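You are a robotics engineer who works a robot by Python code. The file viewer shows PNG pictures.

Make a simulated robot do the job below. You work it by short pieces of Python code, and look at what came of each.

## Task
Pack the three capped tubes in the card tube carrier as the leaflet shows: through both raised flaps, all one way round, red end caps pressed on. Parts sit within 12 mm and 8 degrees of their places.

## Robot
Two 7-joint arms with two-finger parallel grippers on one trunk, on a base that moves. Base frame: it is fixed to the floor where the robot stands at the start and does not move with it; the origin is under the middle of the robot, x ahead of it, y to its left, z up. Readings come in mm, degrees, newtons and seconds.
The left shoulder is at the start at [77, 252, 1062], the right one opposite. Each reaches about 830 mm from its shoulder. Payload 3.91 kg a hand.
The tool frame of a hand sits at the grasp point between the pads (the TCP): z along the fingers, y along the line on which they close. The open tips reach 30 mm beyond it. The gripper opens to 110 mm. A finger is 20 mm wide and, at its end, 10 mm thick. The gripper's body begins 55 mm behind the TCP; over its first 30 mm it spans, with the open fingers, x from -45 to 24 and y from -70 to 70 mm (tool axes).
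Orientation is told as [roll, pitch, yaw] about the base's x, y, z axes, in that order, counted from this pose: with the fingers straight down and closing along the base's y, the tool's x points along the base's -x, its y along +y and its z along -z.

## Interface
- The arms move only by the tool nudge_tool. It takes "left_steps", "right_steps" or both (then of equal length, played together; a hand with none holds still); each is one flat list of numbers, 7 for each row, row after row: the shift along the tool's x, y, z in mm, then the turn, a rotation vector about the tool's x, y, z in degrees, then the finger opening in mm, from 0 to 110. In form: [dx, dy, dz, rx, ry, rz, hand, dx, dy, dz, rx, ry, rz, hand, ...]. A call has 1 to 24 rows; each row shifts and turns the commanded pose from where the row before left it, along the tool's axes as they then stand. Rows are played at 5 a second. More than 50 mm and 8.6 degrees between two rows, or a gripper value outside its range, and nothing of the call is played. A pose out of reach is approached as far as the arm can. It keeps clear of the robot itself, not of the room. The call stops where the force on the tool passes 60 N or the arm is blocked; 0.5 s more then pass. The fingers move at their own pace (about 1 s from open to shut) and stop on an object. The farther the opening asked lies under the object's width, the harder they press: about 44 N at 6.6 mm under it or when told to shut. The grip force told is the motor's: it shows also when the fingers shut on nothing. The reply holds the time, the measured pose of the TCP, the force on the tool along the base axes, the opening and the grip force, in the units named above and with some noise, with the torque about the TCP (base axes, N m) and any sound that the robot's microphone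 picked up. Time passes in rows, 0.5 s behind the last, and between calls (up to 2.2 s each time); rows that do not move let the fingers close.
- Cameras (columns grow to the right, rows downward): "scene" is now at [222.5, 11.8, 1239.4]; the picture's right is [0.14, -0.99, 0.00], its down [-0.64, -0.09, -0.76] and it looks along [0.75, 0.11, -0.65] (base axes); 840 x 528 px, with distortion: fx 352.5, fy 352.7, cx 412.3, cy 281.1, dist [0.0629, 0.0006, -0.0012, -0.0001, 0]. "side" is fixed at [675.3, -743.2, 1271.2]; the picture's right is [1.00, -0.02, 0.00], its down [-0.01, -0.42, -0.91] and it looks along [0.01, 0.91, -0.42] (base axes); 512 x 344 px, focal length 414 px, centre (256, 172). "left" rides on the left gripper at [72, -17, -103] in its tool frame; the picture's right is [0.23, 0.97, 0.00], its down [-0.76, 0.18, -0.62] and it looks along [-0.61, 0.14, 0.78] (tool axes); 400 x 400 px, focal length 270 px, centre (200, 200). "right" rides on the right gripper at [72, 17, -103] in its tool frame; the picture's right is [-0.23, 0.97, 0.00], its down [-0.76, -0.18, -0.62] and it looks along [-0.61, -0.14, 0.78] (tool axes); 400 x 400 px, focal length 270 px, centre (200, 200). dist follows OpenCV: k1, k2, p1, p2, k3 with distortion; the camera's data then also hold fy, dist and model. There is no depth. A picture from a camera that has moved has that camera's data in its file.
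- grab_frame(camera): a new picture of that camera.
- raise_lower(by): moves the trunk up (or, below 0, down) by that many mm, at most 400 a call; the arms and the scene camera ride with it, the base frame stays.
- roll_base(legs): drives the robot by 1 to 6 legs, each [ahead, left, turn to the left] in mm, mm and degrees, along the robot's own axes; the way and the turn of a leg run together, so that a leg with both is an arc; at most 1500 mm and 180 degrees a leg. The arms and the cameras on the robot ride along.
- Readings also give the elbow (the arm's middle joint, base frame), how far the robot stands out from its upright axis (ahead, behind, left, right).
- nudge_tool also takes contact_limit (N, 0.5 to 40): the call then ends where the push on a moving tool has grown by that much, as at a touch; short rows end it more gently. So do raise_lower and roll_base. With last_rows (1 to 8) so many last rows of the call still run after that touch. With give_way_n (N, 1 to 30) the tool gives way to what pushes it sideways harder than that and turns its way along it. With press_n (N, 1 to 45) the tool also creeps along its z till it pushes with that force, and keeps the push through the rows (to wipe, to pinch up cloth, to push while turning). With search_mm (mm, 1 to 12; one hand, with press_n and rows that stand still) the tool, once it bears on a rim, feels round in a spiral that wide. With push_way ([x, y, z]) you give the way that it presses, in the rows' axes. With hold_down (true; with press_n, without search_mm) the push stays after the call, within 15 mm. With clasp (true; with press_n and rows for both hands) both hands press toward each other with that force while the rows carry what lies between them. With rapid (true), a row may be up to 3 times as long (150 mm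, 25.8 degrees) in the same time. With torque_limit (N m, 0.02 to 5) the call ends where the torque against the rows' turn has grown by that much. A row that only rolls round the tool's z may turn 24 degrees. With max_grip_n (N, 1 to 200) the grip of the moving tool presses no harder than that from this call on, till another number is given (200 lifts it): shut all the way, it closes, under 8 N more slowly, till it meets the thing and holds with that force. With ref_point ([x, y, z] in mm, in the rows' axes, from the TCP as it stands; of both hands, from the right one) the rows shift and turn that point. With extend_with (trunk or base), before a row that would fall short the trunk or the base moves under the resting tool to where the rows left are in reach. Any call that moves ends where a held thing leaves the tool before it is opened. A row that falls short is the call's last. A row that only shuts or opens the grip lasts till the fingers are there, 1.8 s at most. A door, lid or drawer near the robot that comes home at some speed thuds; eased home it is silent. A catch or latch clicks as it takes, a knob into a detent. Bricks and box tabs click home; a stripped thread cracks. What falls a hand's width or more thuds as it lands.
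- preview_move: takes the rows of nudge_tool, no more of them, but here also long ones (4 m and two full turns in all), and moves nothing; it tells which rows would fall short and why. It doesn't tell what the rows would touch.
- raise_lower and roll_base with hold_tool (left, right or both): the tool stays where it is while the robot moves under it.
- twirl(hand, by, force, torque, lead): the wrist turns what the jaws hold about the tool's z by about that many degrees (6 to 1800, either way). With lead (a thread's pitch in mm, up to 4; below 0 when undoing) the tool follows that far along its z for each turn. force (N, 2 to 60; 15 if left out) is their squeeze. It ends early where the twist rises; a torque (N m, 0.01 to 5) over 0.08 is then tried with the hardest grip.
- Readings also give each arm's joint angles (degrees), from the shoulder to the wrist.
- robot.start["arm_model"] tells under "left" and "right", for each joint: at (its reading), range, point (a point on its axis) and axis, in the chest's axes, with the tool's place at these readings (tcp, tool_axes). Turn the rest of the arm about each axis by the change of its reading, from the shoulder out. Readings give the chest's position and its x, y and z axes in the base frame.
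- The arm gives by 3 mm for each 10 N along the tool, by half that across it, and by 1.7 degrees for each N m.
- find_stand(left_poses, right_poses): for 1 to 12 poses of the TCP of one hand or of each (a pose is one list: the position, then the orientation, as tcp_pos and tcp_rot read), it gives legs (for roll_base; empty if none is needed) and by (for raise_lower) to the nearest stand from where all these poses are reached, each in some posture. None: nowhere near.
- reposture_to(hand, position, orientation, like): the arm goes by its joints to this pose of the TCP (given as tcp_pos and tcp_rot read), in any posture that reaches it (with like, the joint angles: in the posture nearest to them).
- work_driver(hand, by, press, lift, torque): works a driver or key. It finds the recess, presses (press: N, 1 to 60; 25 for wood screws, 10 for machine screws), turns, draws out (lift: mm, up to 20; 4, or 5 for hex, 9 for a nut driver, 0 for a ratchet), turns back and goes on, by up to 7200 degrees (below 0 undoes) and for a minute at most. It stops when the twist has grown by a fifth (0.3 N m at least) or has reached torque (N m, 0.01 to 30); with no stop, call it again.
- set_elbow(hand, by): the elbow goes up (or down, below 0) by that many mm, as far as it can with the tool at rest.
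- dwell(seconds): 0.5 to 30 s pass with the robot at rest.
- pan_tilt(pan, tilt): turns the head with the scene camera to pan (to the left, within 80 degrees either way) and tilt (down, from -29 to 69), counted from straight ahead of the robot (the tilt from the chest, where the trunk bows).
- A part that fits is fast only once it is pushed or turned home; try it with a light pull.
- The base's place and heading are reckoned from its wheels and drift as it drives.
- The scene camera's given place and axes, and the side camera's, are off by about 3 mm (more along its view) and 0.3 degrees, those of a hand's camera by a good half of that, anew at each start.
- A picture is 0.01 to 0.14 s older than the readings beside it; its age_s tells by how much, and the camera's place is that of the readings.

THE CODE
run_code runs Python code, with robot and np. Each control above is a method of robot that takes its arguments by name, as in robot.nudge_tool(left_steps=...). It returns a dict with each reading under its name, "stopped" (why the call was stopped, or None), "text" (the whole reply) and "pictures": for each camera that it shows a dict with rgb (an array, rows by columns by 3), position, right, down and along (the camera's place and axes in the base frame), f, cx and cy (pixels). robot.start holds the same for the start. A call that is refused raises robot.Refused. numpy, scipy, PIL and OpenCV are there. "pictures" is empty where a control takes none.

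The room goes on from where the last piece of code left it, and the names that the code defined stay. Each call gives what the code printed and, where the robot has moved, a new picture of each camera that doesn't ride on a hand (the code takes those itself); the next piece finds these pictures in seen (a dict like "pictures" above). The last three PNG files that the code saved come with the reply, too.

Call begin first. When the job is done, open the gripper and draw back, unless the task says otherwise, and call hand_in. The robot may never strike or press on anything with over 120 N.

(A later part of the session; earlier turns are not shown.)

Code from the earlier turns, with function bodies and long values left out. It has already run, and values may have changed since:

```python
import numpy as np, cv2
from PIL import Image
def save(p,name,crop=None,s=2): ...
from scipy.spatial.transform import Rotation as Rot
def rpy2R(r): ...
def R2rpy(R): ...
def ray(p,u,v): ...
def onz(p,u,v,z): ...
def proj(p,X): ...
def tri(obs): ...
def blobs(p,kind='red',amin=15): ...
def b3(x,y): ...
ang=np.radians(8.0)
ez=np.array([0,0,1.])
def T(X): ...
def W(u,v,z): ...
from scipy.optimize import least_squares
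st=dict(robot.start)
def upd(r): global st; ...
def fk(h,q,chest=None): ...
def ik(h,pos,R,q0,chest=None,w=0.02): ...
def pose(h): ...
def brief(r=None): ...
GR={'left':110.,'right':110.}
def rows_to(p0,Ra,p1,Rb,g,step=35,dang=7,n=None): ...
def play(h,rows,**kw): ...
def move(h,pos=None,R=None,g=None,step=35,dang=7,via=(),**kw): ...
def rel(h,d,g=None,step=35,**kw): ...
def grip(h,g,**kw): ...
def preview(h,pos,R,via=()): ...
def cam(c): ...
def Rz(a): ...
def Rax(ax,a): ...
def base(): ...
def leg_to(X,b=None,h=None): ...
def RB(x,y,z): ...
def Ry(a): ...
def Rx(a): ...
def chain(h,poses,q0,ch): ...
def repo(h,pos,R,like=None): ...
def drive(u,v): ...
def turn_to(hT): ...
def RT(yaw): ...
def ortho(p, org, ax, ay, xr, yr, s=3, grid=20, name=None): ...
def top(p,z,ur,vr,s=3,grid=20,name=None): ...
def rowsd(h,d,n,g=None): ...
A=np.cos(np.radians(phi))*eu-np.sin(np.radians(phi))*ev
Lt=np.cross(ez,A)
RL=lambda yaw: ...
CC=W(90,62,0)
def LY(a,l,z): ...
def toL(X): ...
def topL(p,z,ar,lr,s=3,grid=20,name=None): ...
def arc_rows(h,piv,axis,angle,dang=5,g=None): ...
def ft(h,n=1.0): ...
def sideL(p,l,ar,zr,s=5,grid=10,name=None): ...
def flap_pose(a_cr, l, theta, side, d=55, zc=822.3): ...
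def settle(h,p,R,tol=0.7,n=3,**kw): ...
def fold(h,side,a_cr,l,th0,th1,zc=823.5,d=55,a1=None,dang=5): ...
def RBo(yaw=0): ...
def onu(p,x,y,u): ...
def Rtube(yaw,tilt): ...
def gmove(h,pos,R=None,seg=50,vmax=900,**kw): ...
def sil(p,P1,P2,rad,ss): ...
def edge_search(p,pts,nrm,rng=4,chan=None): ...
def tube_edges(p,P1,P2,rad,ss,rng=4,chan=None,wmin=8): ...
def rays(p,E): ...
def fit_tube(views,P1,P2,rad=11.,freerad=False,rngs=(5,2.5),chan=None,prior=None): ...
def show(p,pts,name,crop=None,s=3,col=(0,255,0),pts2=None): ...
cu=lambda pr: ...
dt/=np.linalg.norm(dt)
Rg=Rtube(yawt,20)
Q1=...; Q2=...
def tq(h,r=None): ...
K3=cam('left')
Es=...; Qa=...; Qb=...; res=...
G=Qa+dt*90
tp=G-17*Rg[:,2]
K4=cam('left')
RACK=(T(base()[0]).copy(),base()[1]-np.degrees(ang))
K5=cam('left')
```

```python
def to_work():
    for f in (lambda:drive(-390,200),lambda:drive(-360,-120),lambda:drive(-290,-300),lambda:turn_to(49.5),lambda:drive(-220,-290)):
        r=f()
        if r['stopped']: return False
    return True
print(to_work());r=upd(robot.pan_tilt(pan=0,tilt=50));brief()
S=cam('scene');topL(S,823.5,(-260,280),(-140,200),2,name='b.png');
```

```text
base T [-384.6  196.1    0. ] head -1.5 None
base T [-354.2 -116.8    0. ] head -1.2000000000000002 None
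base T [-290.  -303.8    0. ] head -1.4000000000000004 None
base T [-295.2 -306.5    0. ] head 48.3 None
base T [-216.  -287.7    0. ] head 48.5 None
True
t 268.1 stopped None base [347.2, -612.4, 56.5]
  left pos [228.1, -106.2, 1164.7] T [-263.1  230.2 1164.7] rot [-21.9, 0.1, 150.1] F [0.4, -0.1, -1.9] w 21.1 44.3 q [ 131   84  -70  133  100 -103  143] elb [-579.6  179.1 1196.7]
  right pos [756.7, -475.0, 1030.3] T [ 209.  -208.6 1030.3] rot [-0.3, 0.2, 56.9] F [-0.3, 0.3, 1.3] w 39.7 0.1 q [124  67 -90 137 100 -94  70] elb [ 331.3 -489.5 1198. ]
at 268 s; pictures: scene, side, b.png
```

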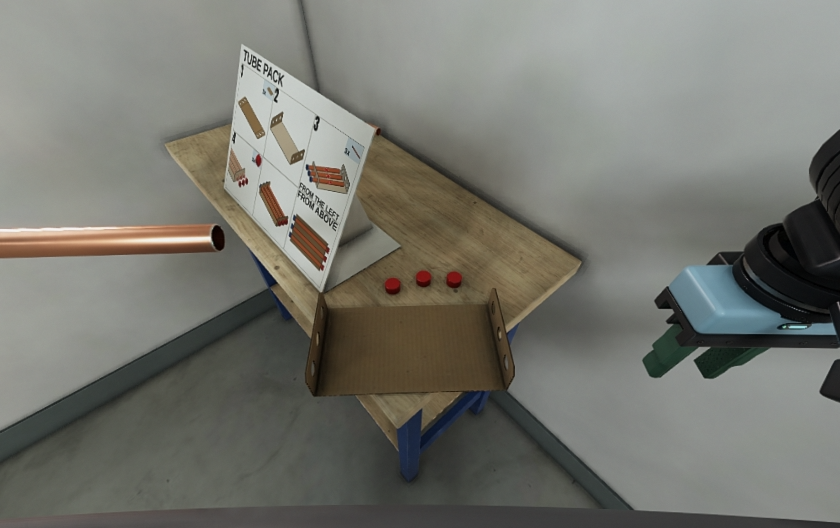

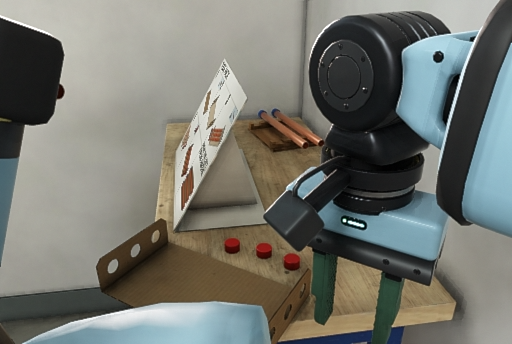

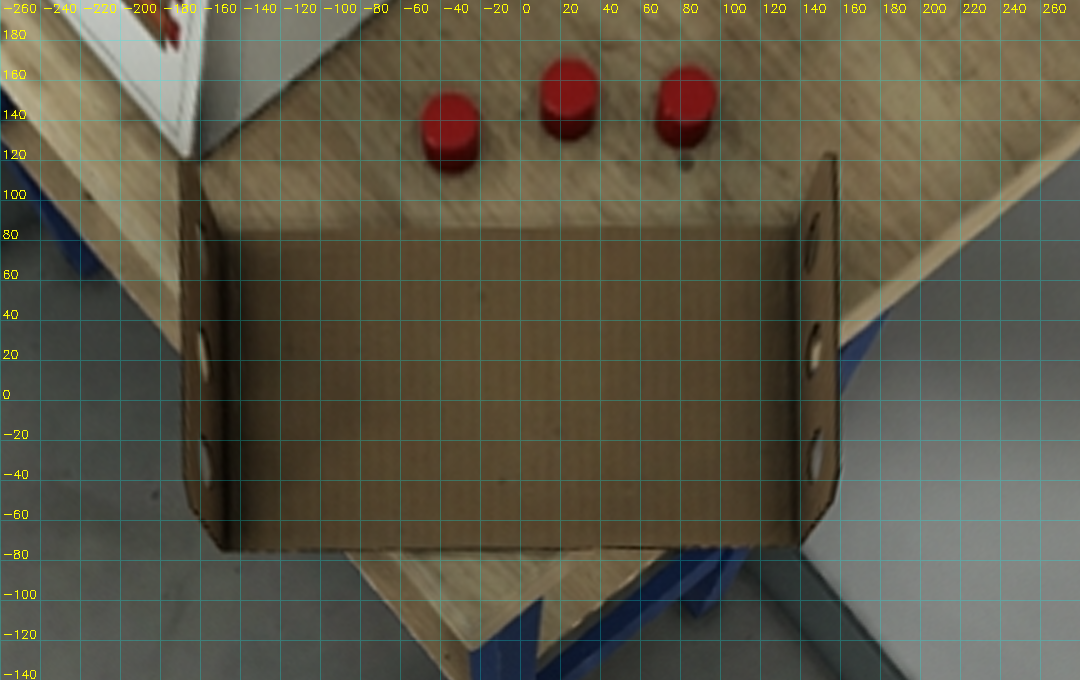

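```python
def look_pose(h,target,R,dist,px=(200,110)):
    # TCP so that 'target' appears at pixel px at the given distance
    sg=1 if h=='right' else -1
    cr=np.array([-0.2287*sg,0.9735,0]);cd=np.array([-0.762,-0.18*sg,-0.622]);ca=np.array([-0.6055,-0.141*sg,0.783])
    d=ca+cr*(px[0]-200)/270.5+cd*(px[1]-200)/270.5;d/=np.linalg.norm(d)
    return np.array(target)-R@(np.array([72,17*sg,-103])+d*dist)
def snap(h):
    r=upd(robot.dwell(seconds=0.5));p=cam(h);p['tcp']=pose(h);return p
tg=W(290,70,820.5)
CAL=[]
plans=[(RL(0),210),(RL(40),240),(RL(85),210),(Rax(Lt,25)@RL(70),220),(Rax(A,25)@RL(20),230),(Rax(A,15)@RL(-45),220),(Rax(Lt,25)@RL(-20),240),(Rax(Lt,20)@Rax(A,15)@RL(-80),230)]
q=np.array(st['right_joint angles'])
for R,d in plans:
    p=look_pose('right',tg,R,d);q,e=ik('right',p,R,q);pts=fk('right',q)[2]
    camp=p+R@np.array([72,17,-103])
    print(T(p),'cam',T(camp),'wr',T(pts[5]),'elb',T(pts[3]),q.round(),round(e,1))
```

```text
[291.8  70.9 914.8] cam [ 232.5   26.7 1017.8] wr [ 291.8   70.8 1104.8] elb [ 291.8 -234.9 1147.9] [111.  22. -96.  69.  90. -82.  46.] 0.0
[288.5  61.8 943. ] cam [ 271.5  -10.2 1046. ] wr [ 288.5   61.8 1133. ] elb [ 298.8 -245.4 1162.1] [113.  24. -95.  73.  91. -84.   8.] 0.0
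[289.3  71.9 914.8] cam [ 328.2    9.  1017.8] wr [ 289.2   71.9 1104.8] elb [ 291.2 -233.9 1147.4] [110.  21. -96.  69.  90. -82. -39.] 0.0
[324.3  40.7 913.9] cam [374.4 -54.4 981.1] wr [ 385.7  -11.  1086.1] elb [ 323.6 -311.9 1115.7] [103.  36. -86.  71. 104. -72. -40.] 0.0
[257.3  29.4 921. ] cam [193.1 -60.5 983.3] wr [ 205.7  -32.1 1093.1] elb [ 319.6 -318.9 1086.8] [ 96.  36. -81. 106.  53. -83.  48.] 0.0
[271.3  49.3 920.4] cam [ 181.8   40.5 1009.8] wr [ 239.7   11.6 1103.9] elb [ 300.2 -288.  1060.6] [ 91.  29. -69.  92.  58. -92. 100.] 0.0
[322.1  33.7 933.3] cam [ 287.5  -18.  1043.8] wr [ 383.6  -18.  1105.4] elb [ 306.  -311.9 1051.9] [ 87.  32. -54.  74.  83. -89.  52.] 0.0
[296.2  26.4 924.8] cam [ 254.9   31.6 1044.5] wr [ 312.7  -51.6 1097.2] elb [ 293.6 -345.9 1006. ] [ 75.  34. -45.  95.  63. -86. 125.] 0.0
at 268 s; pictures: none, as the robot has not moved
```

```python
GR['right']=70
r=move('right',W(270,-30,1000),RL(0))
for R,d in plans:
    p=look_pose('right',tg,R,d+20);r=move('right',p,R)
    if r['stopped']: break
    CAL.append(snap('right'))
brief()
ims=[top(p,820.5,(180,420),(-20,220),1.5,0) for p in CAL]
Image.fromarray(np.vstack([np.hstack(ims[:4]),np.hstack(ims[4:8])])).save('a.png')
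```

```text
t 287.9 stopped None base [347.2, -612.4, 56.5]
  left pos [228.2, -106.3, 1164.8] T [-263.   230.1 1164.8] rot [-21.9, 0.1, 150.1] F [-0.1, 0.8, -1.3] w 21.1 44.0 q [ 132   84  -70  133  100 -103  143] elb [-576.8  180.9 1195.9]
  right pos [807.5, -232.7, 945.2] T [293.   24.3 945.2] rot [18.2, 16.9, -21.7] F [-0.3, -0.5, -0.3] w 69.8 0.0 q [ 98  44 -77  97  80 -69 132] elb [ 333.8 -359.5 1104. ]
at 288 s; pictures: scene, side, a.png
```

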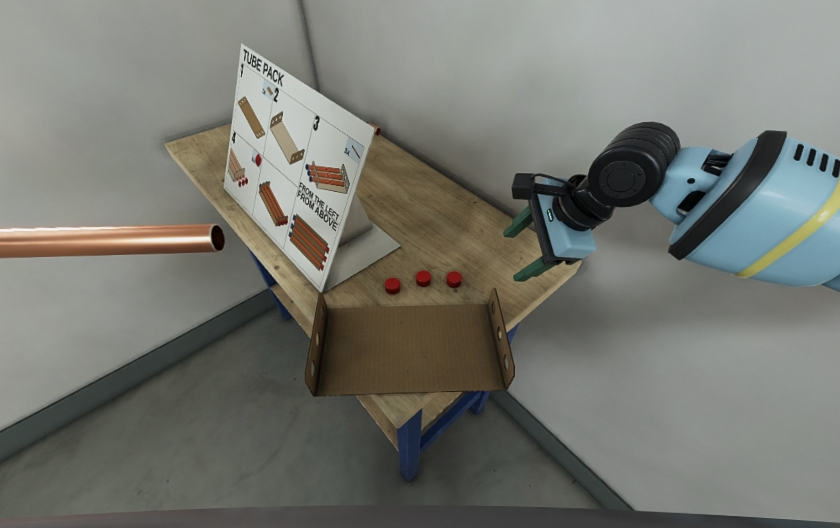

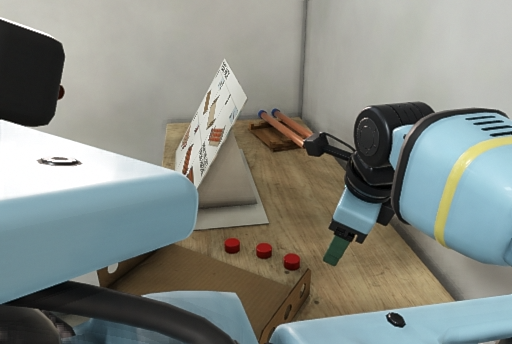

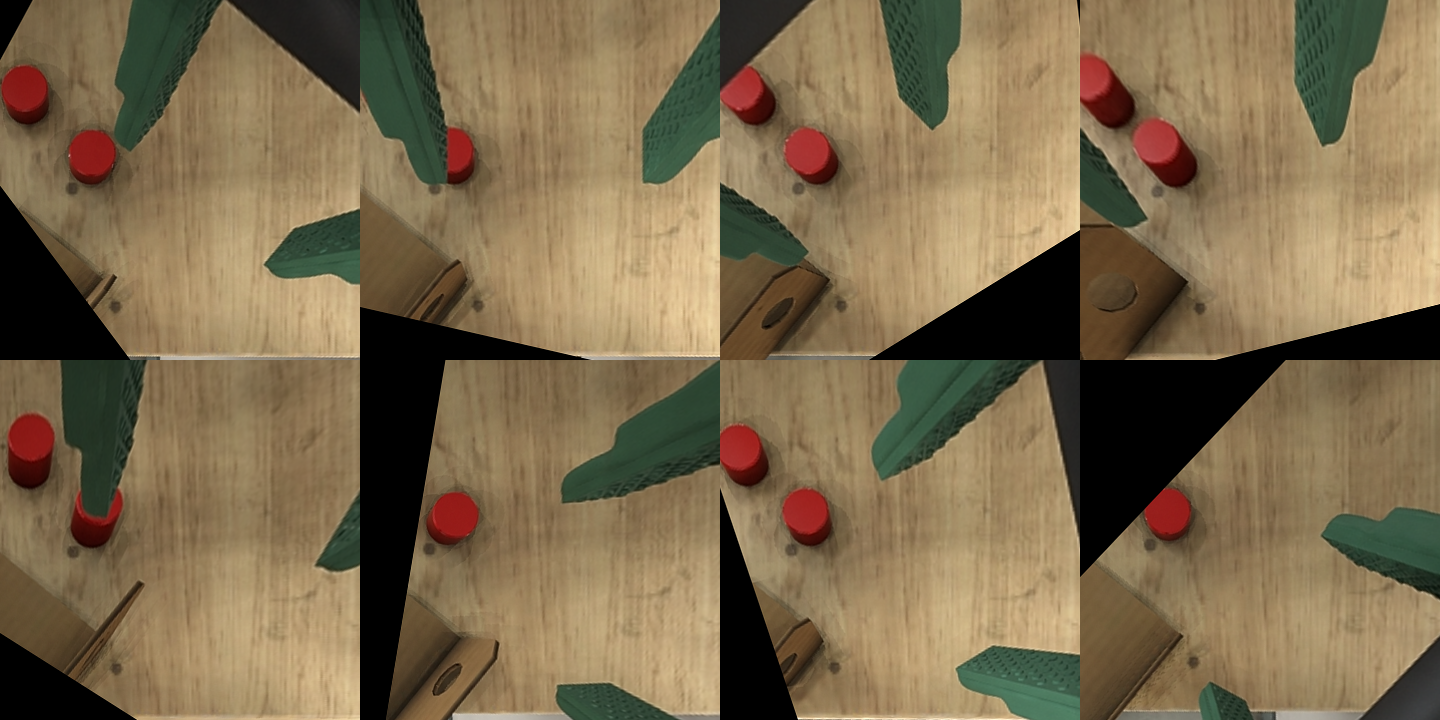

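```python
def corr(p,x):
    Rc=np.stack([p['right'],p['down'],p['along']],1)
    U,_,Vt=np.linalg.svd(Rc);Rc=U@Vt
    Rn=Rc@Rot.from_rotvec(np.radians(x[3:6])).as_matrix();q=dict(p)
    q['position']=np.array(p['position'])+Rc@x[:3];q['right'],q['down'],q['along']=Rn.T
    return q
def rays_fast(p,E):
    E=np.atleast_2d(E);d=np.outer((E[:,0]-p['cx'])/p['f'],p['right'])+np.outer((E[:,1]-p['cy'])/p['f'],p['down'])+p['along']
    return d/np.linalg.norm(d,axis=1)[:,None]
def onz_fast(p,E,z):
    d=rays_fast(p,E);return p['position']+d*((z-p['position'][2])/d[:,2])[:,None]
def matches(views,x,z,ur,vr,s=2,half=28,srch=14):
    ims=[];ms=[]
    for p in views:
        im=top(corr(p,x),z,ur,vr,s,0).astype(np.float32);R_,G_,B_=im[...,0],im[...,1],im[...,2]
        m=(R_>G_*1.05)&(R_<G_*1.45)&(R_>105)
        g=im.mean(2);hp=cv2.GaussianBlur(g,(0,0),1.2)-cv2.GaussianBlur(g,(0,0),6)
        ims.append(hp);ms.append(cv2.erode(m.astype(np.uint8),np.ones((15,15),np.uint8)))
    out=[];H,Wd=ims[0].shape;b=half+srch
    for i in range(len(views)):
      for j in range(i+1,len(views)):
        for y in range(b,H-b,36):
          for xx in range(b,Wd-b,36):
            if ms[i][y-half:y+half,xx-half:xx+half].min()==0 or ms[j][y-half-4:y+half+4,xx-half-4:xx+half+4].min()==0: continue
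            c=cv2.matchTemplate(ims[j][y-b:y+b,xx-b:xx+b],ims[i][y-half:y+half,xx-half:xx+half],cv2.TM_CCOEFF_NORMED)
            k=np.unravel_index(c.argmax(),c.shape)
            if c.max()<.65 or min(k)==0 or max(k)==2*srch: continue
            dy=k[0]-srch+.5*(c[k[0]-1,k[1]]-c[k[0]+1,k[1]])/(c[k[0]-1,k[1]]-2*c[k]+c[k[0]+1,k[1]])
            dx=k[1]-srch+.5*(c[k[0],k[1]-1]-c[k[0],k[1]+1])/(c[k[0],k[1]-1]-2*c[k]+c[k[0],k[1]+1])
            Pi=W(ur[0]+xx/s,vr[1]-y/s,z);Pj=W(ur[0]+(xx+dx)/s,vr[1]-(y+dy)/s,z)
            out.append((i,j,*proj(corr(views[i],x),Pi),*proj(corr(views[j],x),Pj)))
    return np.array(out)
def calib(views,ur,vr,x0=None):
    x=np.r_[np.zeros(6),820.5] if x0 is None else x0
    for it in range(2):
        M=matches(views,x,x[6],ur,vr)
        def f(x):
            cs=[corr(p,x) for p in views];Pa=np.zeros((len(M),3));Pb=Pa.copy()
            for i,c in enumerate(cs):
                m=M[:,0]==i;Pa[m]=onz_fast(c,M[m,2:4],x[6]);m=M[:,1]==i;Pb[m]=onz_fast(c,M[m,4:6],x[6])
            return np.r_[(Pa-Pb)[:,:2].ravel(),x[:3]*.5,x[3:6]*3,(x[6]-820.5)*.5]
        r0=np.median(np.abs(f(x)));s=least_squares(f,x,loss='soft_l1',f_scale=.3);x=s.x
        print(len(M),'before',round(r0,2),'after',round(np.median(np.abs(s.fun)),2),[round(float(v),2) for v in x])
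    res=s.fun[:-7].reshape(-1,2)
    for i in range(len(views)): print(i,np.median(np.vstack([res[M[:,0]==i],-res[M[:,1]==i]]),0).round(2).tolist(),end=' ')
    return x
XR=calib(CAL,(200,470),(-15,240))
```

```text
873 before 2.01 after 0.6 [0.01, 2.09, 1.03, 0.09, 0.31, 0.07, 819.28]
885 before 0.59 after 0.58 [0.1, 2.0, 1.35, 0.09, 0.32, 0.02, 819.3]
0 [0.41, 0.91] 1 [-0.41, 1.36] 2 [0.55, -0.13] 3 [-0.93, -0.53] 4 [0.51, -0.06] 5 [-0.61, -0.35] 6 [0.17, -0.27] 7 [0.04, 0.84]
at 288 s; pictures: none, as the robot has not moved
```

```python
M=matches(CAL,XR,XR[6],(200,470),(-15,240))
def mk(p,x):
    c=corr(p,x);c['f']=p['f']*(1+x[7]/100);c['cx']=p['cx']+x[9];c['cy']=p['cy']+x[10];return c
def und(E,k):
    d=(E-200)/270.5;return 200+270.5*d*(1+k*(d**2).sum(1))[:,None]
def f(x,per):
    cs=[mk(p,x) for p in CAL];Pa=np.zeros((len(M),3));Pb=Pa.copy()
    for i,c in enumerate(cs):
        if per: 
            c['position']=c['position']+x[11+3*i:14+3*i]
        m=M[:,0]==i;Pa[m]=onz_fast(c,und(M[m,2:4],x[8]/100),x[6]);m=M[:,1]==i;Pb[m]=onz_fast(c,und(M[m,4:6],x[8]/100),x[6])
    return np.r_[(Pa-Pb)[:,:2].ravel(),x[:3]*.5,x[3:6]*3,(x[6]-820.5)*.5,x[7:11]*.3,x[11:]*2]
for per in (0,1):
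    s=least_squares(f,np.r_[XR,np.zeros(4+24*per)],args=(per,),loss='soft_l1',f_scale=.3)
    print(np.median(np.abs(s.fun)).round(2),s.x[:11].round(2).tolist());print(s.x[11:].reshape(-1,3))
for p in CAL:
    P,R=p['tcp'];print((R.T@(p['position']-P)).round(2).tolist(),(R.T@p['along']).round(4).tolist())
a=[snap('right') for i in range(4)]
for p in a: print(p['position'],p['along'].round(4).tolist(),cv2.phaseCorrelate(a[0]['rgb'][20:120,140:260].mean(2),p['rgb'][20:120,140:260].mean(2))[0])
```

```text
0.6 [-0.11, 1.73, 5.05, 1.23, -0.08, -0.05, 819.3, -0.94, -1.06, -2.23, -5.5]
[]
0.05 [1.14, 1.21, 0.3, 0.05, -0.06, 0.05, 819.73, 0.36, -0.36, -0.35, -0.76]
[[ 0.1 -0.4 -1.3]
 [ 0.2 -1.4 -0.1]
 [-0.7 -0.   0.1]
 [ 0.5  0.6 -0. ]
 [-0.4  0.1 -0.1]
 [ 0.   0.1  1.1]
 [-0.3  0.5 -0.1]
 [ 0.1 -0.8  0.7]]
[72.56, 18.1, -104.73] [-0.6078, -0.1402, 0.7817]
[70.87, 19.03, -103.73] [-0.6066, -0.1405, 0.7824]
[72.72, 16.59, -103.3] [-0.6072, -0.1414, 0.7819]
[72.3, 17.22, -103.26] [-0.607, -0.1406, 0.7821]
[72.0, 16.8, -104.13] [-0.6077, -0.1416, 0.7814]
[73.15, 17.2, -104.08] [-0.6046, -0.1389, 0.7843]
[73.77, 17.32, -103.53] [-0.6075, -0.1407, 0.7818]
[73.26, 17.32, -101.25] [-0.607, -0.1414, 0.782]
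[ 764.1 -231.8 1063.7] [0.3679, -0.0277, -0.9295] (0.0, 0.0)
[ 764.1 -231.8 1063.7] [0.3679, -0.0277, -0.9295] (0.05706827018585159, 0.027481042007856615)
[ 764.1 -231.8 1063.7] [0.3679, -0.0277, -0.9295] (0.026725633720815267, -0.0013017842691951387)
[ 764.2 -231.8 1063.7] [0.3679, -0.0277, -0.9295] (0.05272331205147651, -0.020689153114609837)
at 290 s; pictures: scene, side
```

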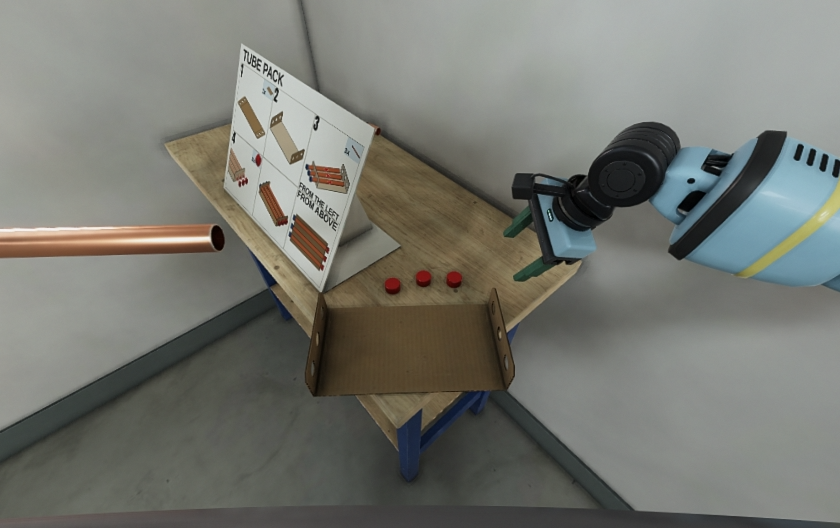

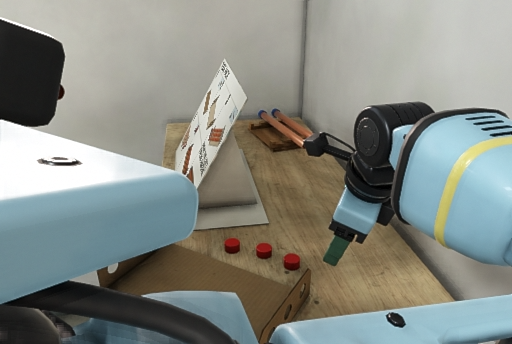

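```python
def from_tcp(p,h='right'):
    P,R=p['tcp'];sg=1 if h=='right' else -1;q=dict(p)
    q['position']=P+R@np.array([72.5,17.4*sg,-103.4]);return q
CAL2=[from_tcp(p) for p in CAL]
XR2=calib(CAL2,(200,470),(-15,240))
for p in a: print(p['tcp'][0])
```

```text
879 before 2.16 after 0.37 [0.39, 1.8, -4.69, -0.31, -0.05, 0.39, 818.11]
965 before 0.38 after 0.39 [0.48, 2.16, -7.55, -0.43, -0.04, 0.29, 818.14]
0 [0.56, -0.1] 1 [1.69, 0.09] 2 [-0.11, 0.07] 3 [-1.42, -0.07] 4 [-0.5, -0.17] 5 [-0.71, -0.21] 6 [0.4, 0.29] 7 [0.2, 0.14] [ 807.5 -232.7  945.2]
[ 807.4 -232.7  945.2]
[ 807.5 -232.7  945.2]
[ 807.5 -232.7  945.2]
at 290 s; pictures: none, as the robot has not moved
```

```python
Rv=Rax(Lt,55)@RL(90)
CAMR=np.array([72.5,17.4,-103.4])
def cam_at(a,l,z,R): return LY(a,l,z)-R@CAMR
pv=cam_at(35,50,902,Rv);print(toL(pv),toL(pv+30*Rv[:,2]))
q=np.array(st['right_joint angles'])
for p,R in [(LY(150,-20,1000),RL(0)),(LY(50,0,980),RL(90)),(pv+[0,0,50],Rv),(pv,Rv),(cam_at(295,50,852,Rv),Rv),(cam_at(35,-50,902,Rv),Rv),(cam_at(295,-50,852,Rv),Rv)]:
    q,e=ik('right',p,R,q);pts=fk('right',q)[2];print(q.round(),round(e,1),T(pts[3]),T(pts[5]))
print(preview('right',pv,Rv,via=[(LY(150,-20,1000),RL(0)),(LY(50,0,980),RL(90)),(pv+[0,0,50],Rv)]))
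print(preview('left',LY(-420,50,869),RL(90),via=[(LY(-420,-20,1000),RL(90))]))
```

```text
[-91.3  67.4 902.1] [-115.9   67.4  884.9]
[111.  38. -82. 112.  90. -96.  72.] 0.0 [ 330.3 -323.7 1155.7] [ 192.   -49.8 1190. ]
[110.  21. -86. 100.  88. -94. -13.] 0.0 [ 289.7 -232.7 1151.2] [ 128.3   29.8 1170. ]
[ 86.  15. -67.  81.  94. -54. -41.] 0.0 [ 247.6 -227.4 1024.8] [ 182.6   72.2 1061.1]
[ 82.  14. -68.  77.  94. -52. -47.] 0.0 [ 236.  -231.7 1002.1] [ 182.6   72.2 1011.1]
[ 70.  41. -55.  79. 111. -65. -76.] 0.0 [ 293.2 -388.8  994.1] [381.7 -94.9 961.1]
[ 68.  18. -62. 102.  73. -56. -29.] 0.0 [ 225.5 -286.6  946.5] [ 118.3   -4.4 1011. ]
[ 51.  49. -42. 104. 102. -63. -66.] 0.0 [ 270.1 -476.4  969.5] [ 317.5 -171.5  961.1]
every row is in reach
every row is in reach
at 290 s; pictures: scene, side
```

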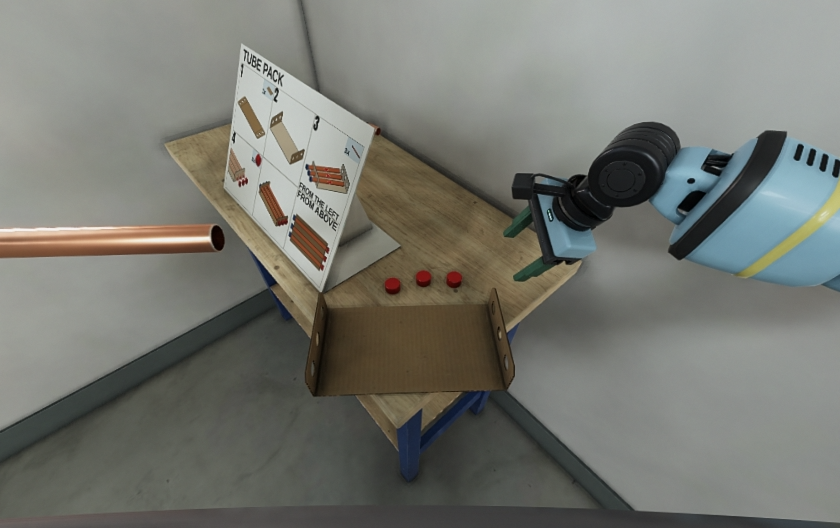

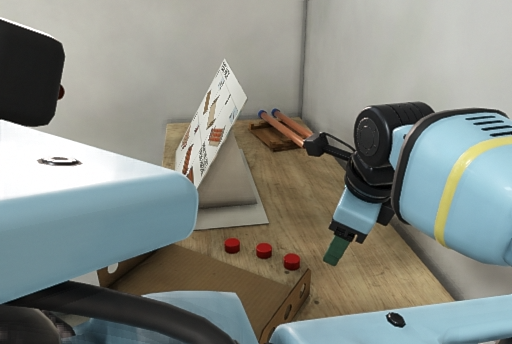

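```python
r=move('left',LY(-425,45,885),RL(90),via=[(LY(-425,-20,1000),RL(90))],step=25);brief()
pv=cam_at(35,44,902,Rv)
r=move('right',pv+[0,0,45],Rv,g=50,via=[(LY(150,-20,1000),RL(0)),(LY(50,0,980),RL(90))]);brief()
V1=snap('right');save(V1,'a.png',(50,0,350,240),4)
```

```text
t 293.3 stopped None base [347.2, -612.4, 56.5]
  left pos [264.3, 38.9, 883.3] T [-207.1  368.8  883.3] rot [0.1, -0.2, 147.8] F [0.6, 0.9, -2.6] w 21.1 43.7 q [102  65 -91  93  85 -79 119] elb [-477.3  236.4 1134.1]
  right pos [807.3, -232.9, 945.3] T [292.8  24.1 945.3] rot [18.2, 16.9, -21.6] F [-0.4, -0.3, -0.4] w 69.8 0.1 q [ 98  44 -77  96  80 -69 132] elb [ 330.7 -361.2 1107.1]
t 301.0 stopped None base [347.2, -612.4, 56.5]
  left pos [264.4, 39.1, 883.7] T [-207.   369.   883.7] rot [0.1, -0.1, 147.8] F [0.4, -0.6, -2.3] w 21.1 43.1 q [102  65 -91  93  85 -79 119] elb [-478.4  238.2 1135.4]
  right pos [555.8, -120.9, 946.4] T [ 59.3 170.  946.4] rot [0.4, -55.2, 147.8] F [0.2, 0.6, 1.0] w 49.8 0.0 q [ 86  15 -68  82  94 -53 -41] elb [ 250.2 -230.2 1023.8]
at 301 s; pictures: scene, side, a.png
```

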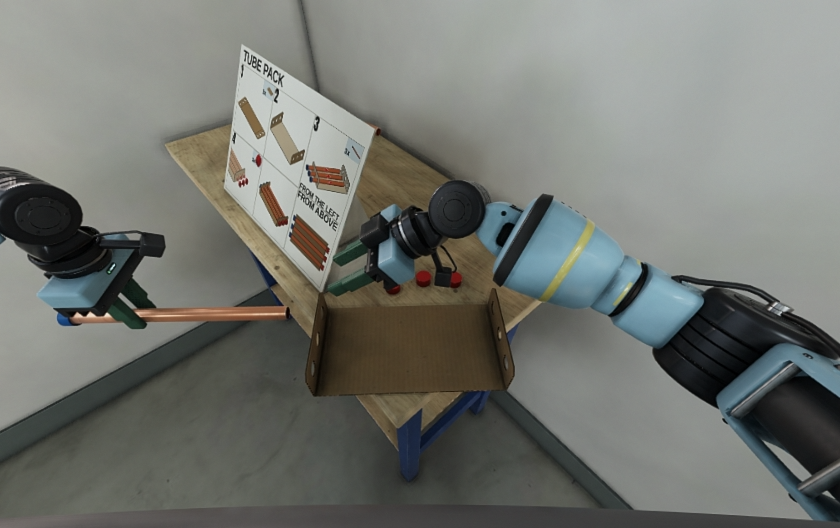

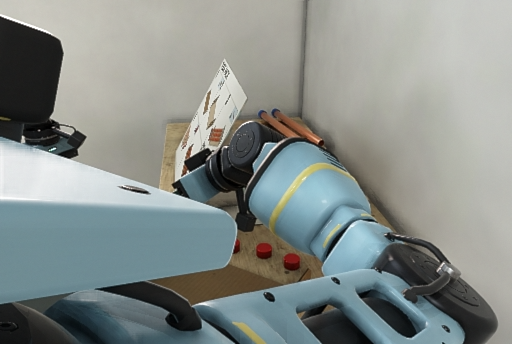

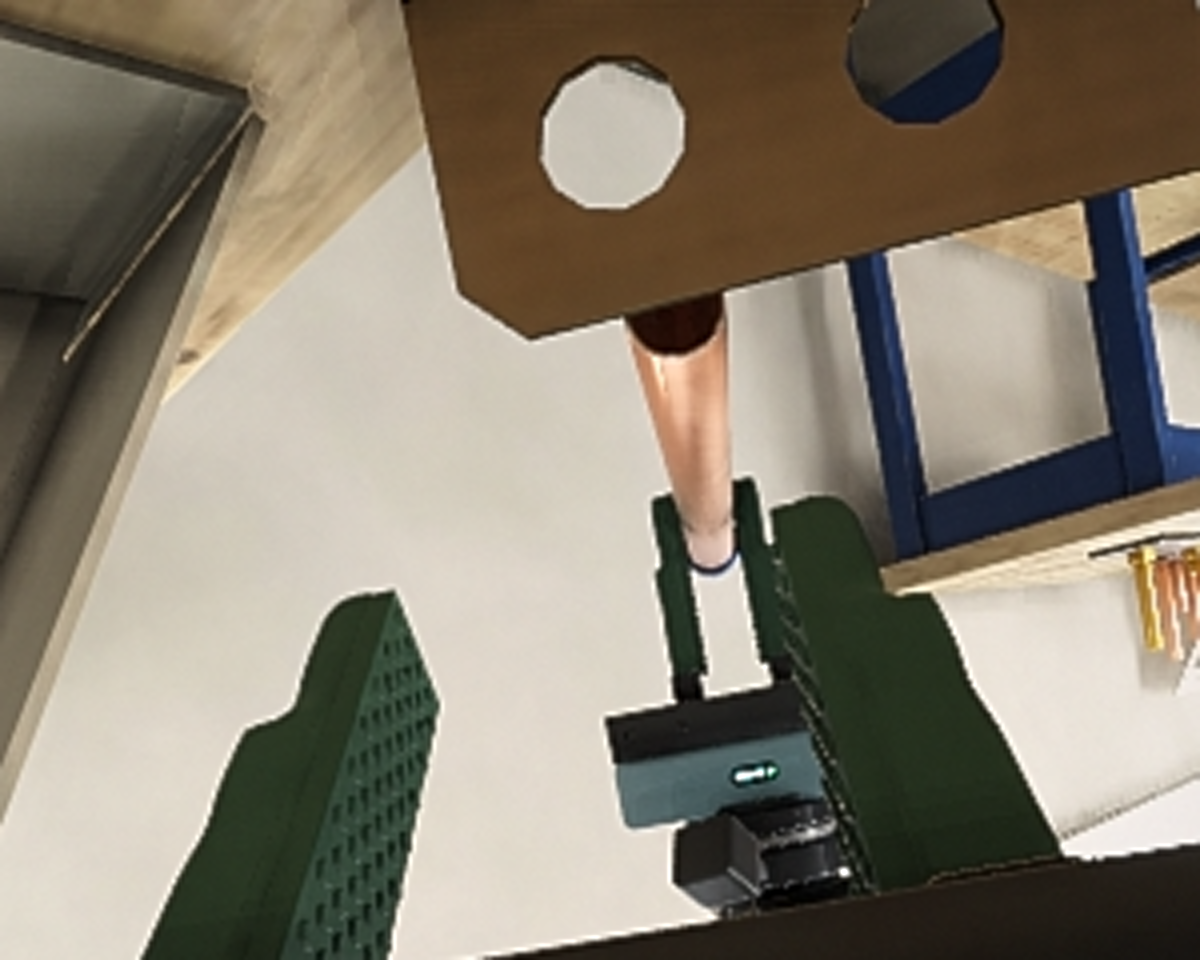

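```python
XRc=np.array([0.6,1.6,0.7,0.07,0.12,0.05])
def rc(p): return corr(p,XRc)
def frontL(p,a,lr,zr,s=8,grid=5,name=None): return ortho(p,LY(a,0,0),Lt,ez,lr,zr,s,grid,name)
r=rel('left',[0,0,28]);V1=rc(snap('right'));S1=cam('scene');PL=pose('left');print(toL(PL[0]))
r=move('right',pv,Rv,step=15,contact_limit=4);V2=rc(snap('right'));print(toL(V1['position']),toL(V2['position']),toL(pose('left')[0]))
a=frontL(V1,-146,(-20,90),(815,925),6);b=frontL(V2,-146,(-20,90),(815,925),6);Image.fromarray(np.hstack([a,b])).save('a.png')
a=frontL(V1,-195,(20,70),(870,920),10);b=frontL(V2,-195,(20,70),(870,920),10);Image.fromarray(np.hstack([a,b])).save('b.png')
topL(S1,895,(-560,-140),(0,100),3,10,'c.png');
```

```text
[-425.4   45.4  913. ]
[ 33.4  46.7 948.1] [ 34.8  41.7 905.9] [-425.5   45.3  913. ]
at 305 s; pictures: scene, side, a.png, b.png, c.png
```

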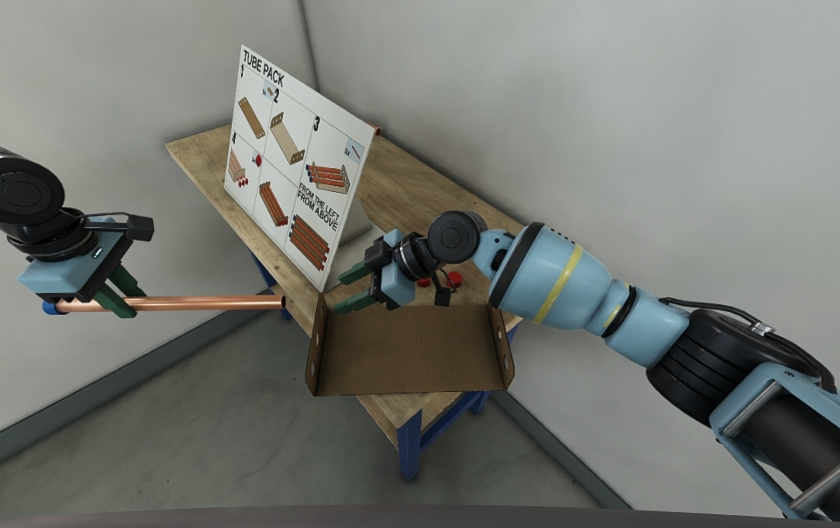

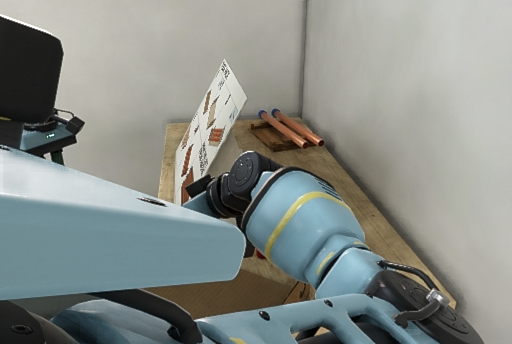

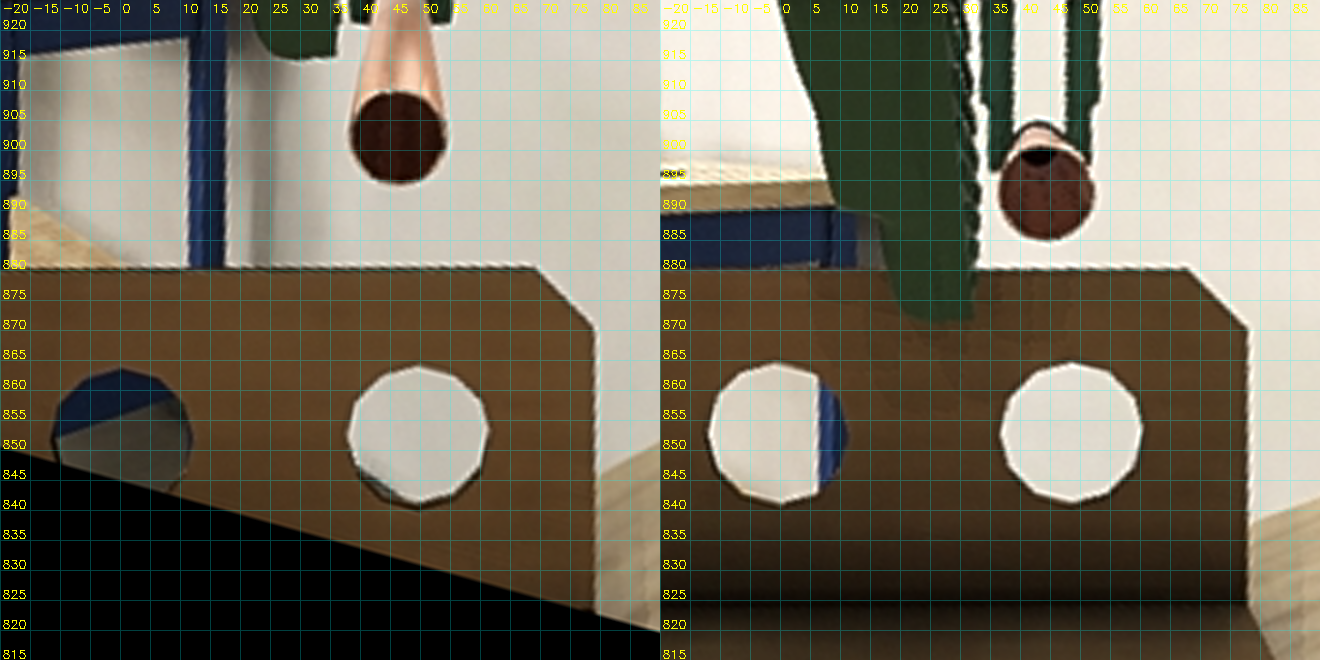

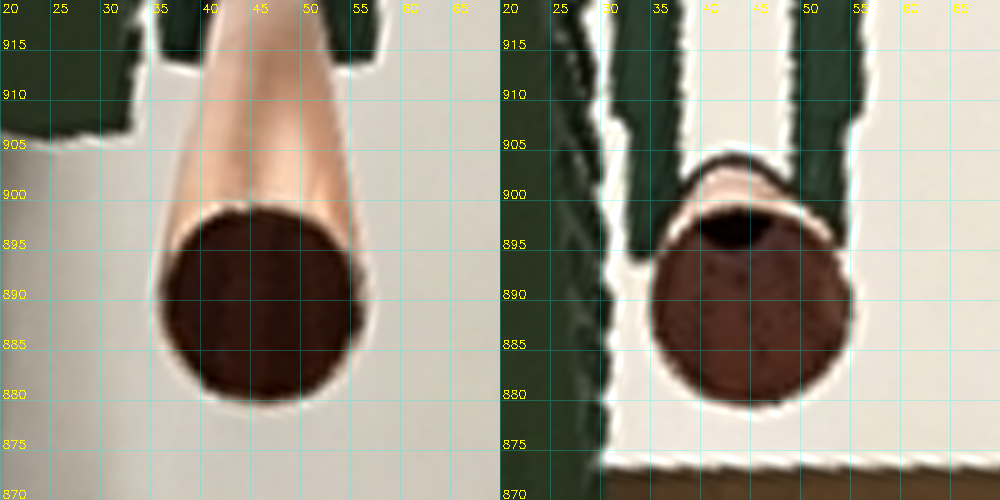

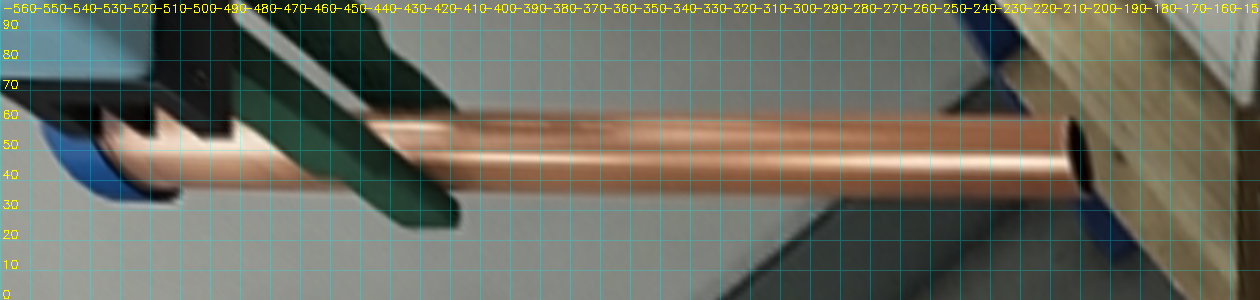

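```python
def tube_in_tool(p,z0=20):
    # fit with y=0 and radius fixed; camera in nominal tool coordinates
    q=dict(p);q['position']=np.array([72.5,-17.4,-103.4]);q['right']=np.array([0.2287,0.9735,0]);q['down']=np.array([-0.762,0.179,-0.622]);q['along']=np.array([-0.606,0.142,0.783])
    a,b,rr,res,Es=fit_tube([(q,np.arange(14,62,1.))],np.array([0,0,z0*1.]),np.array([60,0,z0*1.]),rad=10.8,rngs=(6,2.5),chan=cu)
    return a,b,res,Es[0]
K6=cam('left')
for K in (K4,K5,K6): print(tube_in_tool(K)[:3])
Image.fromarray(np.hstack([cv2.resize(K['rgb'][0:250,130:290],None,fx=3,fy=3,interpolation=cv2.INTER_CUBIC) for K in (K4,K5,K6)])).save('a.png')
```

```text
(array([ 0. , -2. , 22.4]), array([60. , -2.4, 20.9]), np.float64(0.0335726690093896))
(array([ 0. , -1.8, 22.9]), array([60. , -2.1, 22.7]), np.float64(0.041665891597114424))
(array([ 0. , -1.8, 23.2]), array([60. , -1.9, 22.1]), np.float64(0.01835759696415984))
at 305 s; pictures: a.png
```

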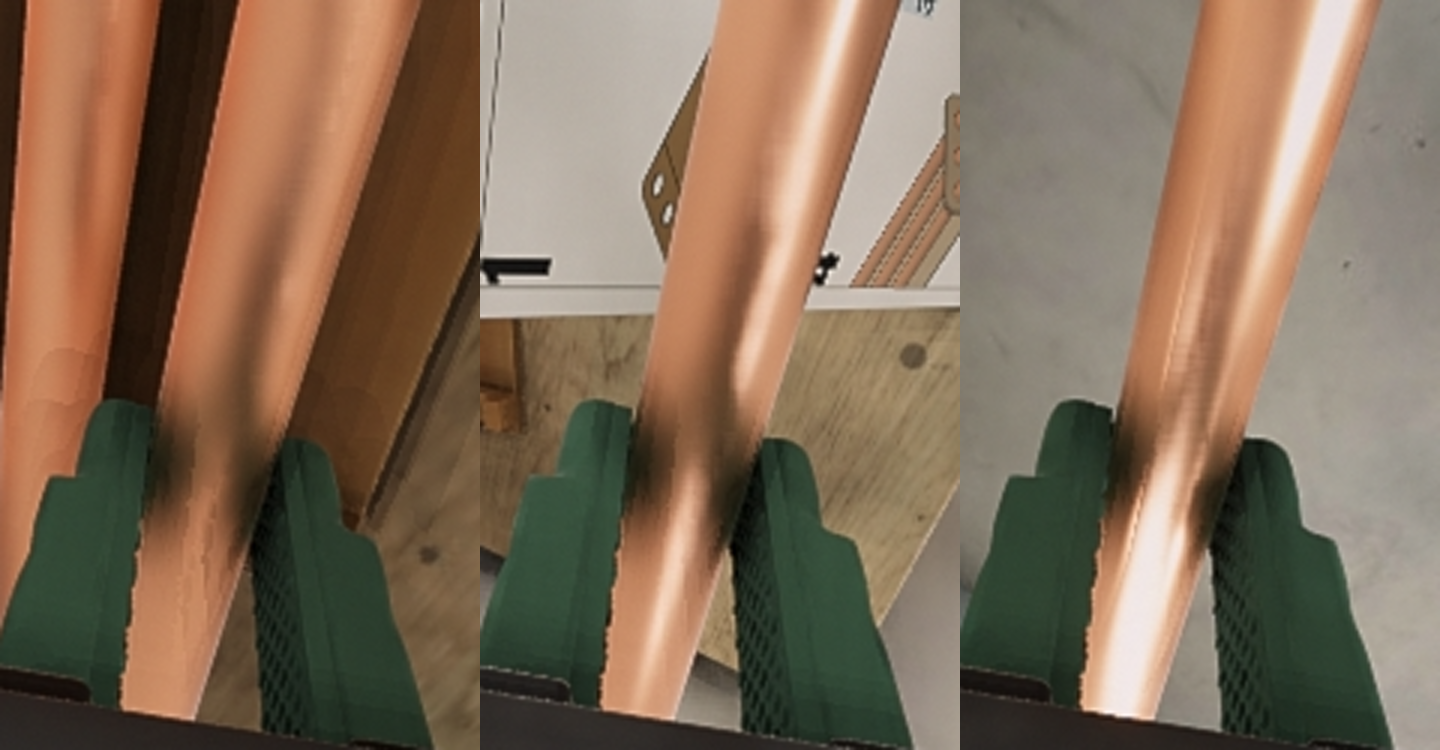

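```python
def dL(a,l,z): return a*A+l*Lt+z*ez
def fit_circle(p,a,l,z,rad,rng=2.5,angs=None,chan=None,fixr=False,wmin=6):
    angs=np.radians(np.arange(0,360,7.5) if angs is None else angs);x=np.array([l,z,rad],float)
    for rg in (rng,1.5):
        P=np.array([LY(a,x[0]+x[2]*np.cos(t),x[1]+x[2]*np.sin(t)) for t in angs]);uv=proj(p,P);c=proj(p,LY(a,x[0],x[1]));n=uv-c;n/=np.linalg.norm(n,axis=1)[:,None]
        E,w=edge_search(p,uv,n,rg,chan);E=E[w>wmin];d=rays_fast(p,E);t=(a-toL(p['position'])[0])/(d@A);Q=p['position']+d*t[:,None]-CC;Q=np.stack([Q@Lt,Q[:,2]],1)
        s=least_squares(lambda y:np.r_[np.linalg.norm(Q-y[:2],axis=1)-y[2],(y[2]-rad)*(30 if fixr else .01)],x,loss='soft_l1',f_scale=.2);x=s.x
    return x,np.median(np.abs(s.fun)),Q
def zoomL(p,a,l,z,circ=(),h=22,s=16,gain=1.6):
    q=dict(p);q['rgb']=(255*(p['rgb']/255.)**(1/gain)).astype(np.uint8)
    l0,z0=round(l),round(z)
    im=frontL(q,a,(l0-h,l0+h),(z0-h,z0+h),s,5)
    for (cl,cz,cr,col) in circ:
        for t in np.radians(np.arange(0,360,10)): cv2.circle(im,(int(round((cl+cr*np.cos(t)-l0+h)*s)),int(round((z0+h-cz-cr*np.sin(t))*s))),1,col,-1)
    return im
def f2(x): return [round(float(v),2) for v in x]
Hc,e,_=fit_circle(V2,-146.5,48.6,853,11.7);print('hole',f2(Hc),e)
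Tc,e,_=fit_circle(V2,-195,45.2,889.5,10);print('tip',f2(Tc),e)
r=rel('left',dL(20,Hc[0]-Tc[0],Hc[1]-Tc[1]),step=10);r=rel('left',dL(16,0,0),step=4)
V3=rc(snap('right'));print(toL(pose('left')[0]),toL(V3['position']))
Image.fromarray(np.hstack([zoomL(V2,-146.5,*Hc[:2],[(*Hc,(0,255,0))]),zoomL(V3,-146.5,*Hc[:2],[(*Hc,(0,255,0))])])).save('a.png')
save(cam('scene'),'b.png',(250,260,400,400),6)
```

```text
hole [48.55, 852.85, 11.58] 0.10917683463776129
tip [45.01, 889.45, 10.13] 0.08712894552213513
[-388.5   48.8  875.3] [ 35.   42.  905.8]
at 309 s; pictures: scene, side, a.png, b.png
```

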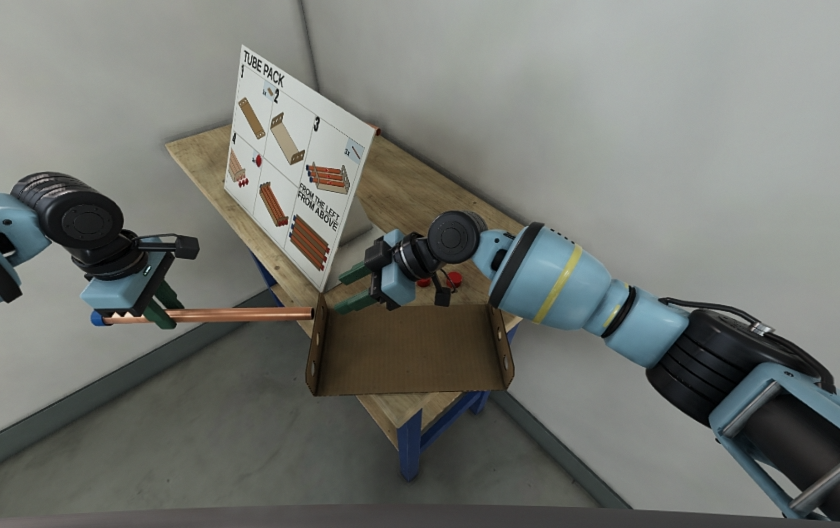

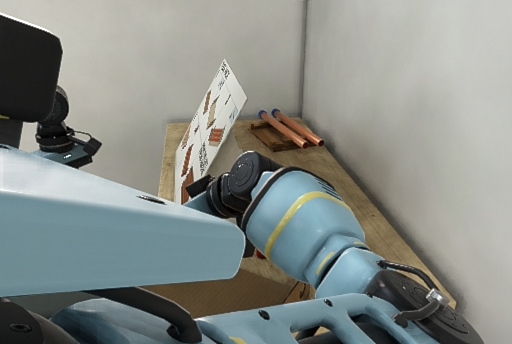

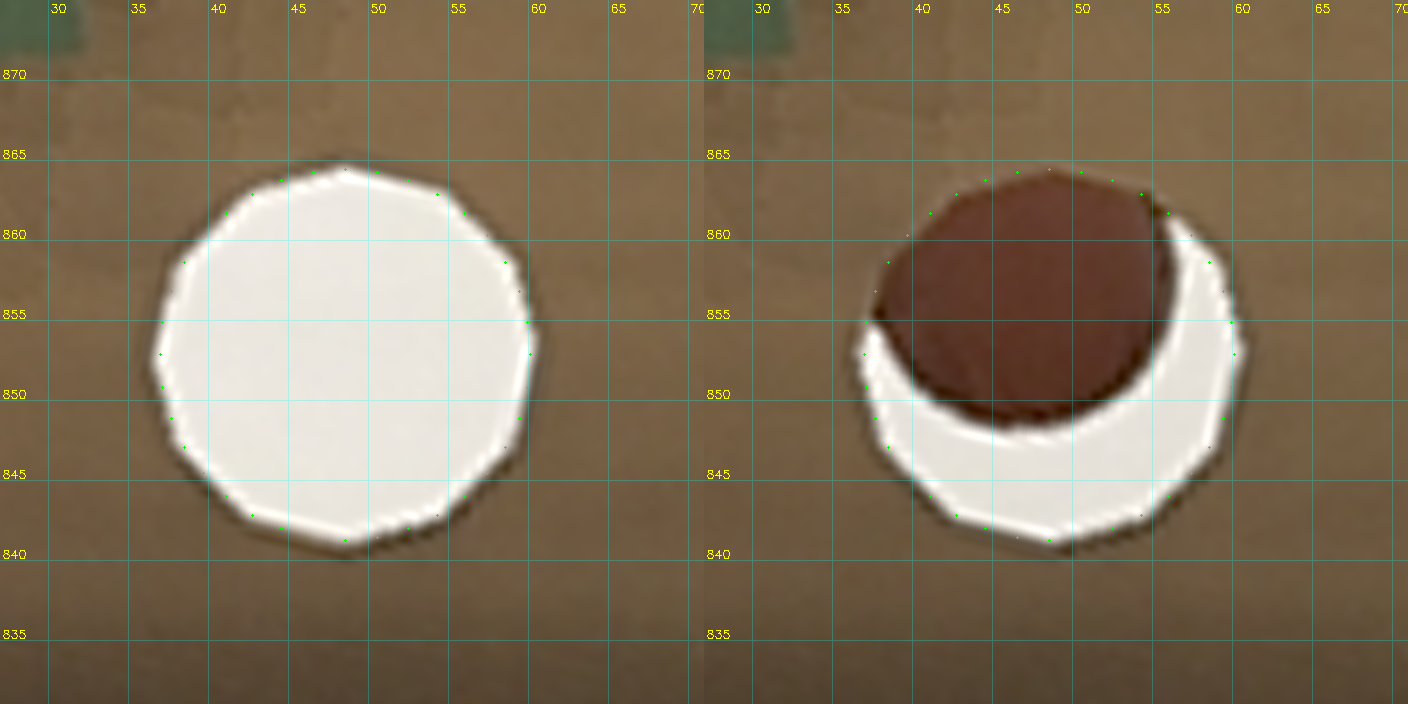

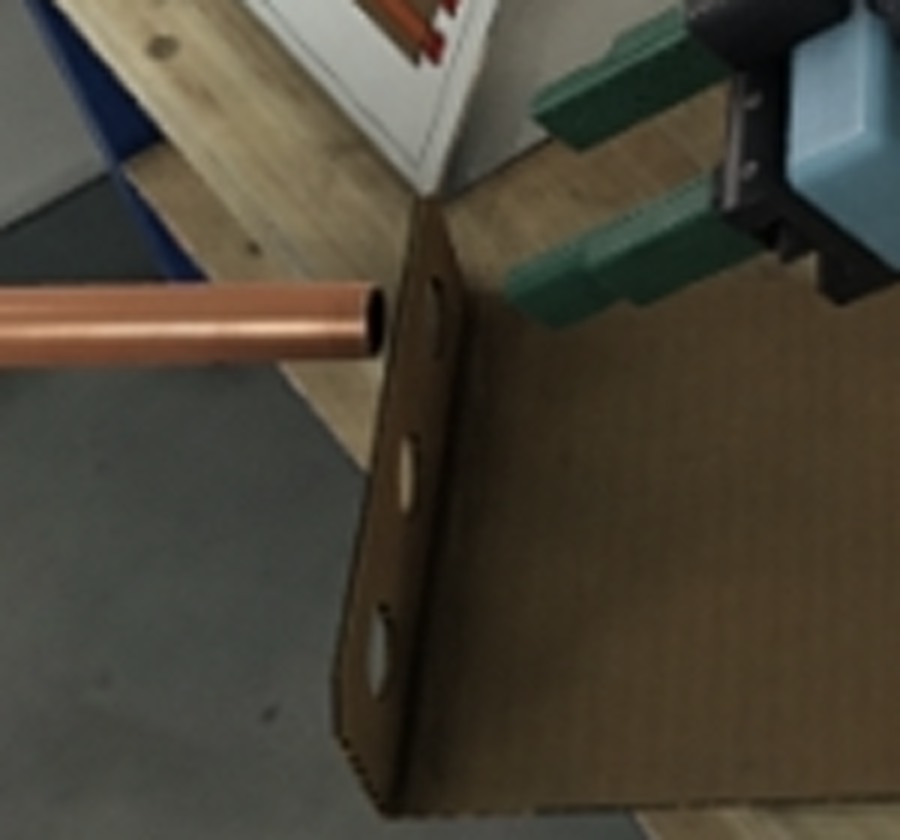

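```python
TIPX=227.5
def tip_a(): p,R=pose('left');return toL(p+R@np.array([TIPX,0,23]))[0]
def pmove(h,d,step=3,rest=2,**kw):
    n=max(1,int(np.ceil(np.linalg.norm(d)/step)))
    return play(h,rowsd(h,d,n)+[[0,0,0,0,0,0,GR[h]]]*rest,**kw)
print(tip_a())
Tc,e,_=fit_circle(V3,tip_a(),47.4,853.9,10,angs=np.arange(200,365,5),fixr=True);print(f2(Tc),e)
r=pmove('left',dL(8,48.55-Tc[0],852.8-Tc[1]))
V3=rc(snap('right'));print(toL(pose('left')[0]),toL(V3['position']),tip_a())
Tc,e,_=fit_circle(V3,tip_a(),48.5,853,10,angs=np.arange(200,345,5),fixr=True,rng=1.5);print(f2(Tc),e)
Image.fromarray(np.hstack([zoomL(V3,tip_a(),*Hc[:2],[(*Tc,(0,255,255))]),zoomL(V3,-146.5,*Hc[:2],[(*Hc,(0,255,0))])])).save('a.png')
save(cam('scene'),'b.png',(250,260,400,400),6)
```

```text
-161.01338139215284
[47.4, 853.34, 10.0] 0.09180228464037476
[-380.1   49.1  875.8] [ 35.   41.9 905.8] -152.5969693804315
[48.21, 853.58, 10.0] 0.05183544632250747
at 310 s; pictures: scene, side, a.png, b.png
```

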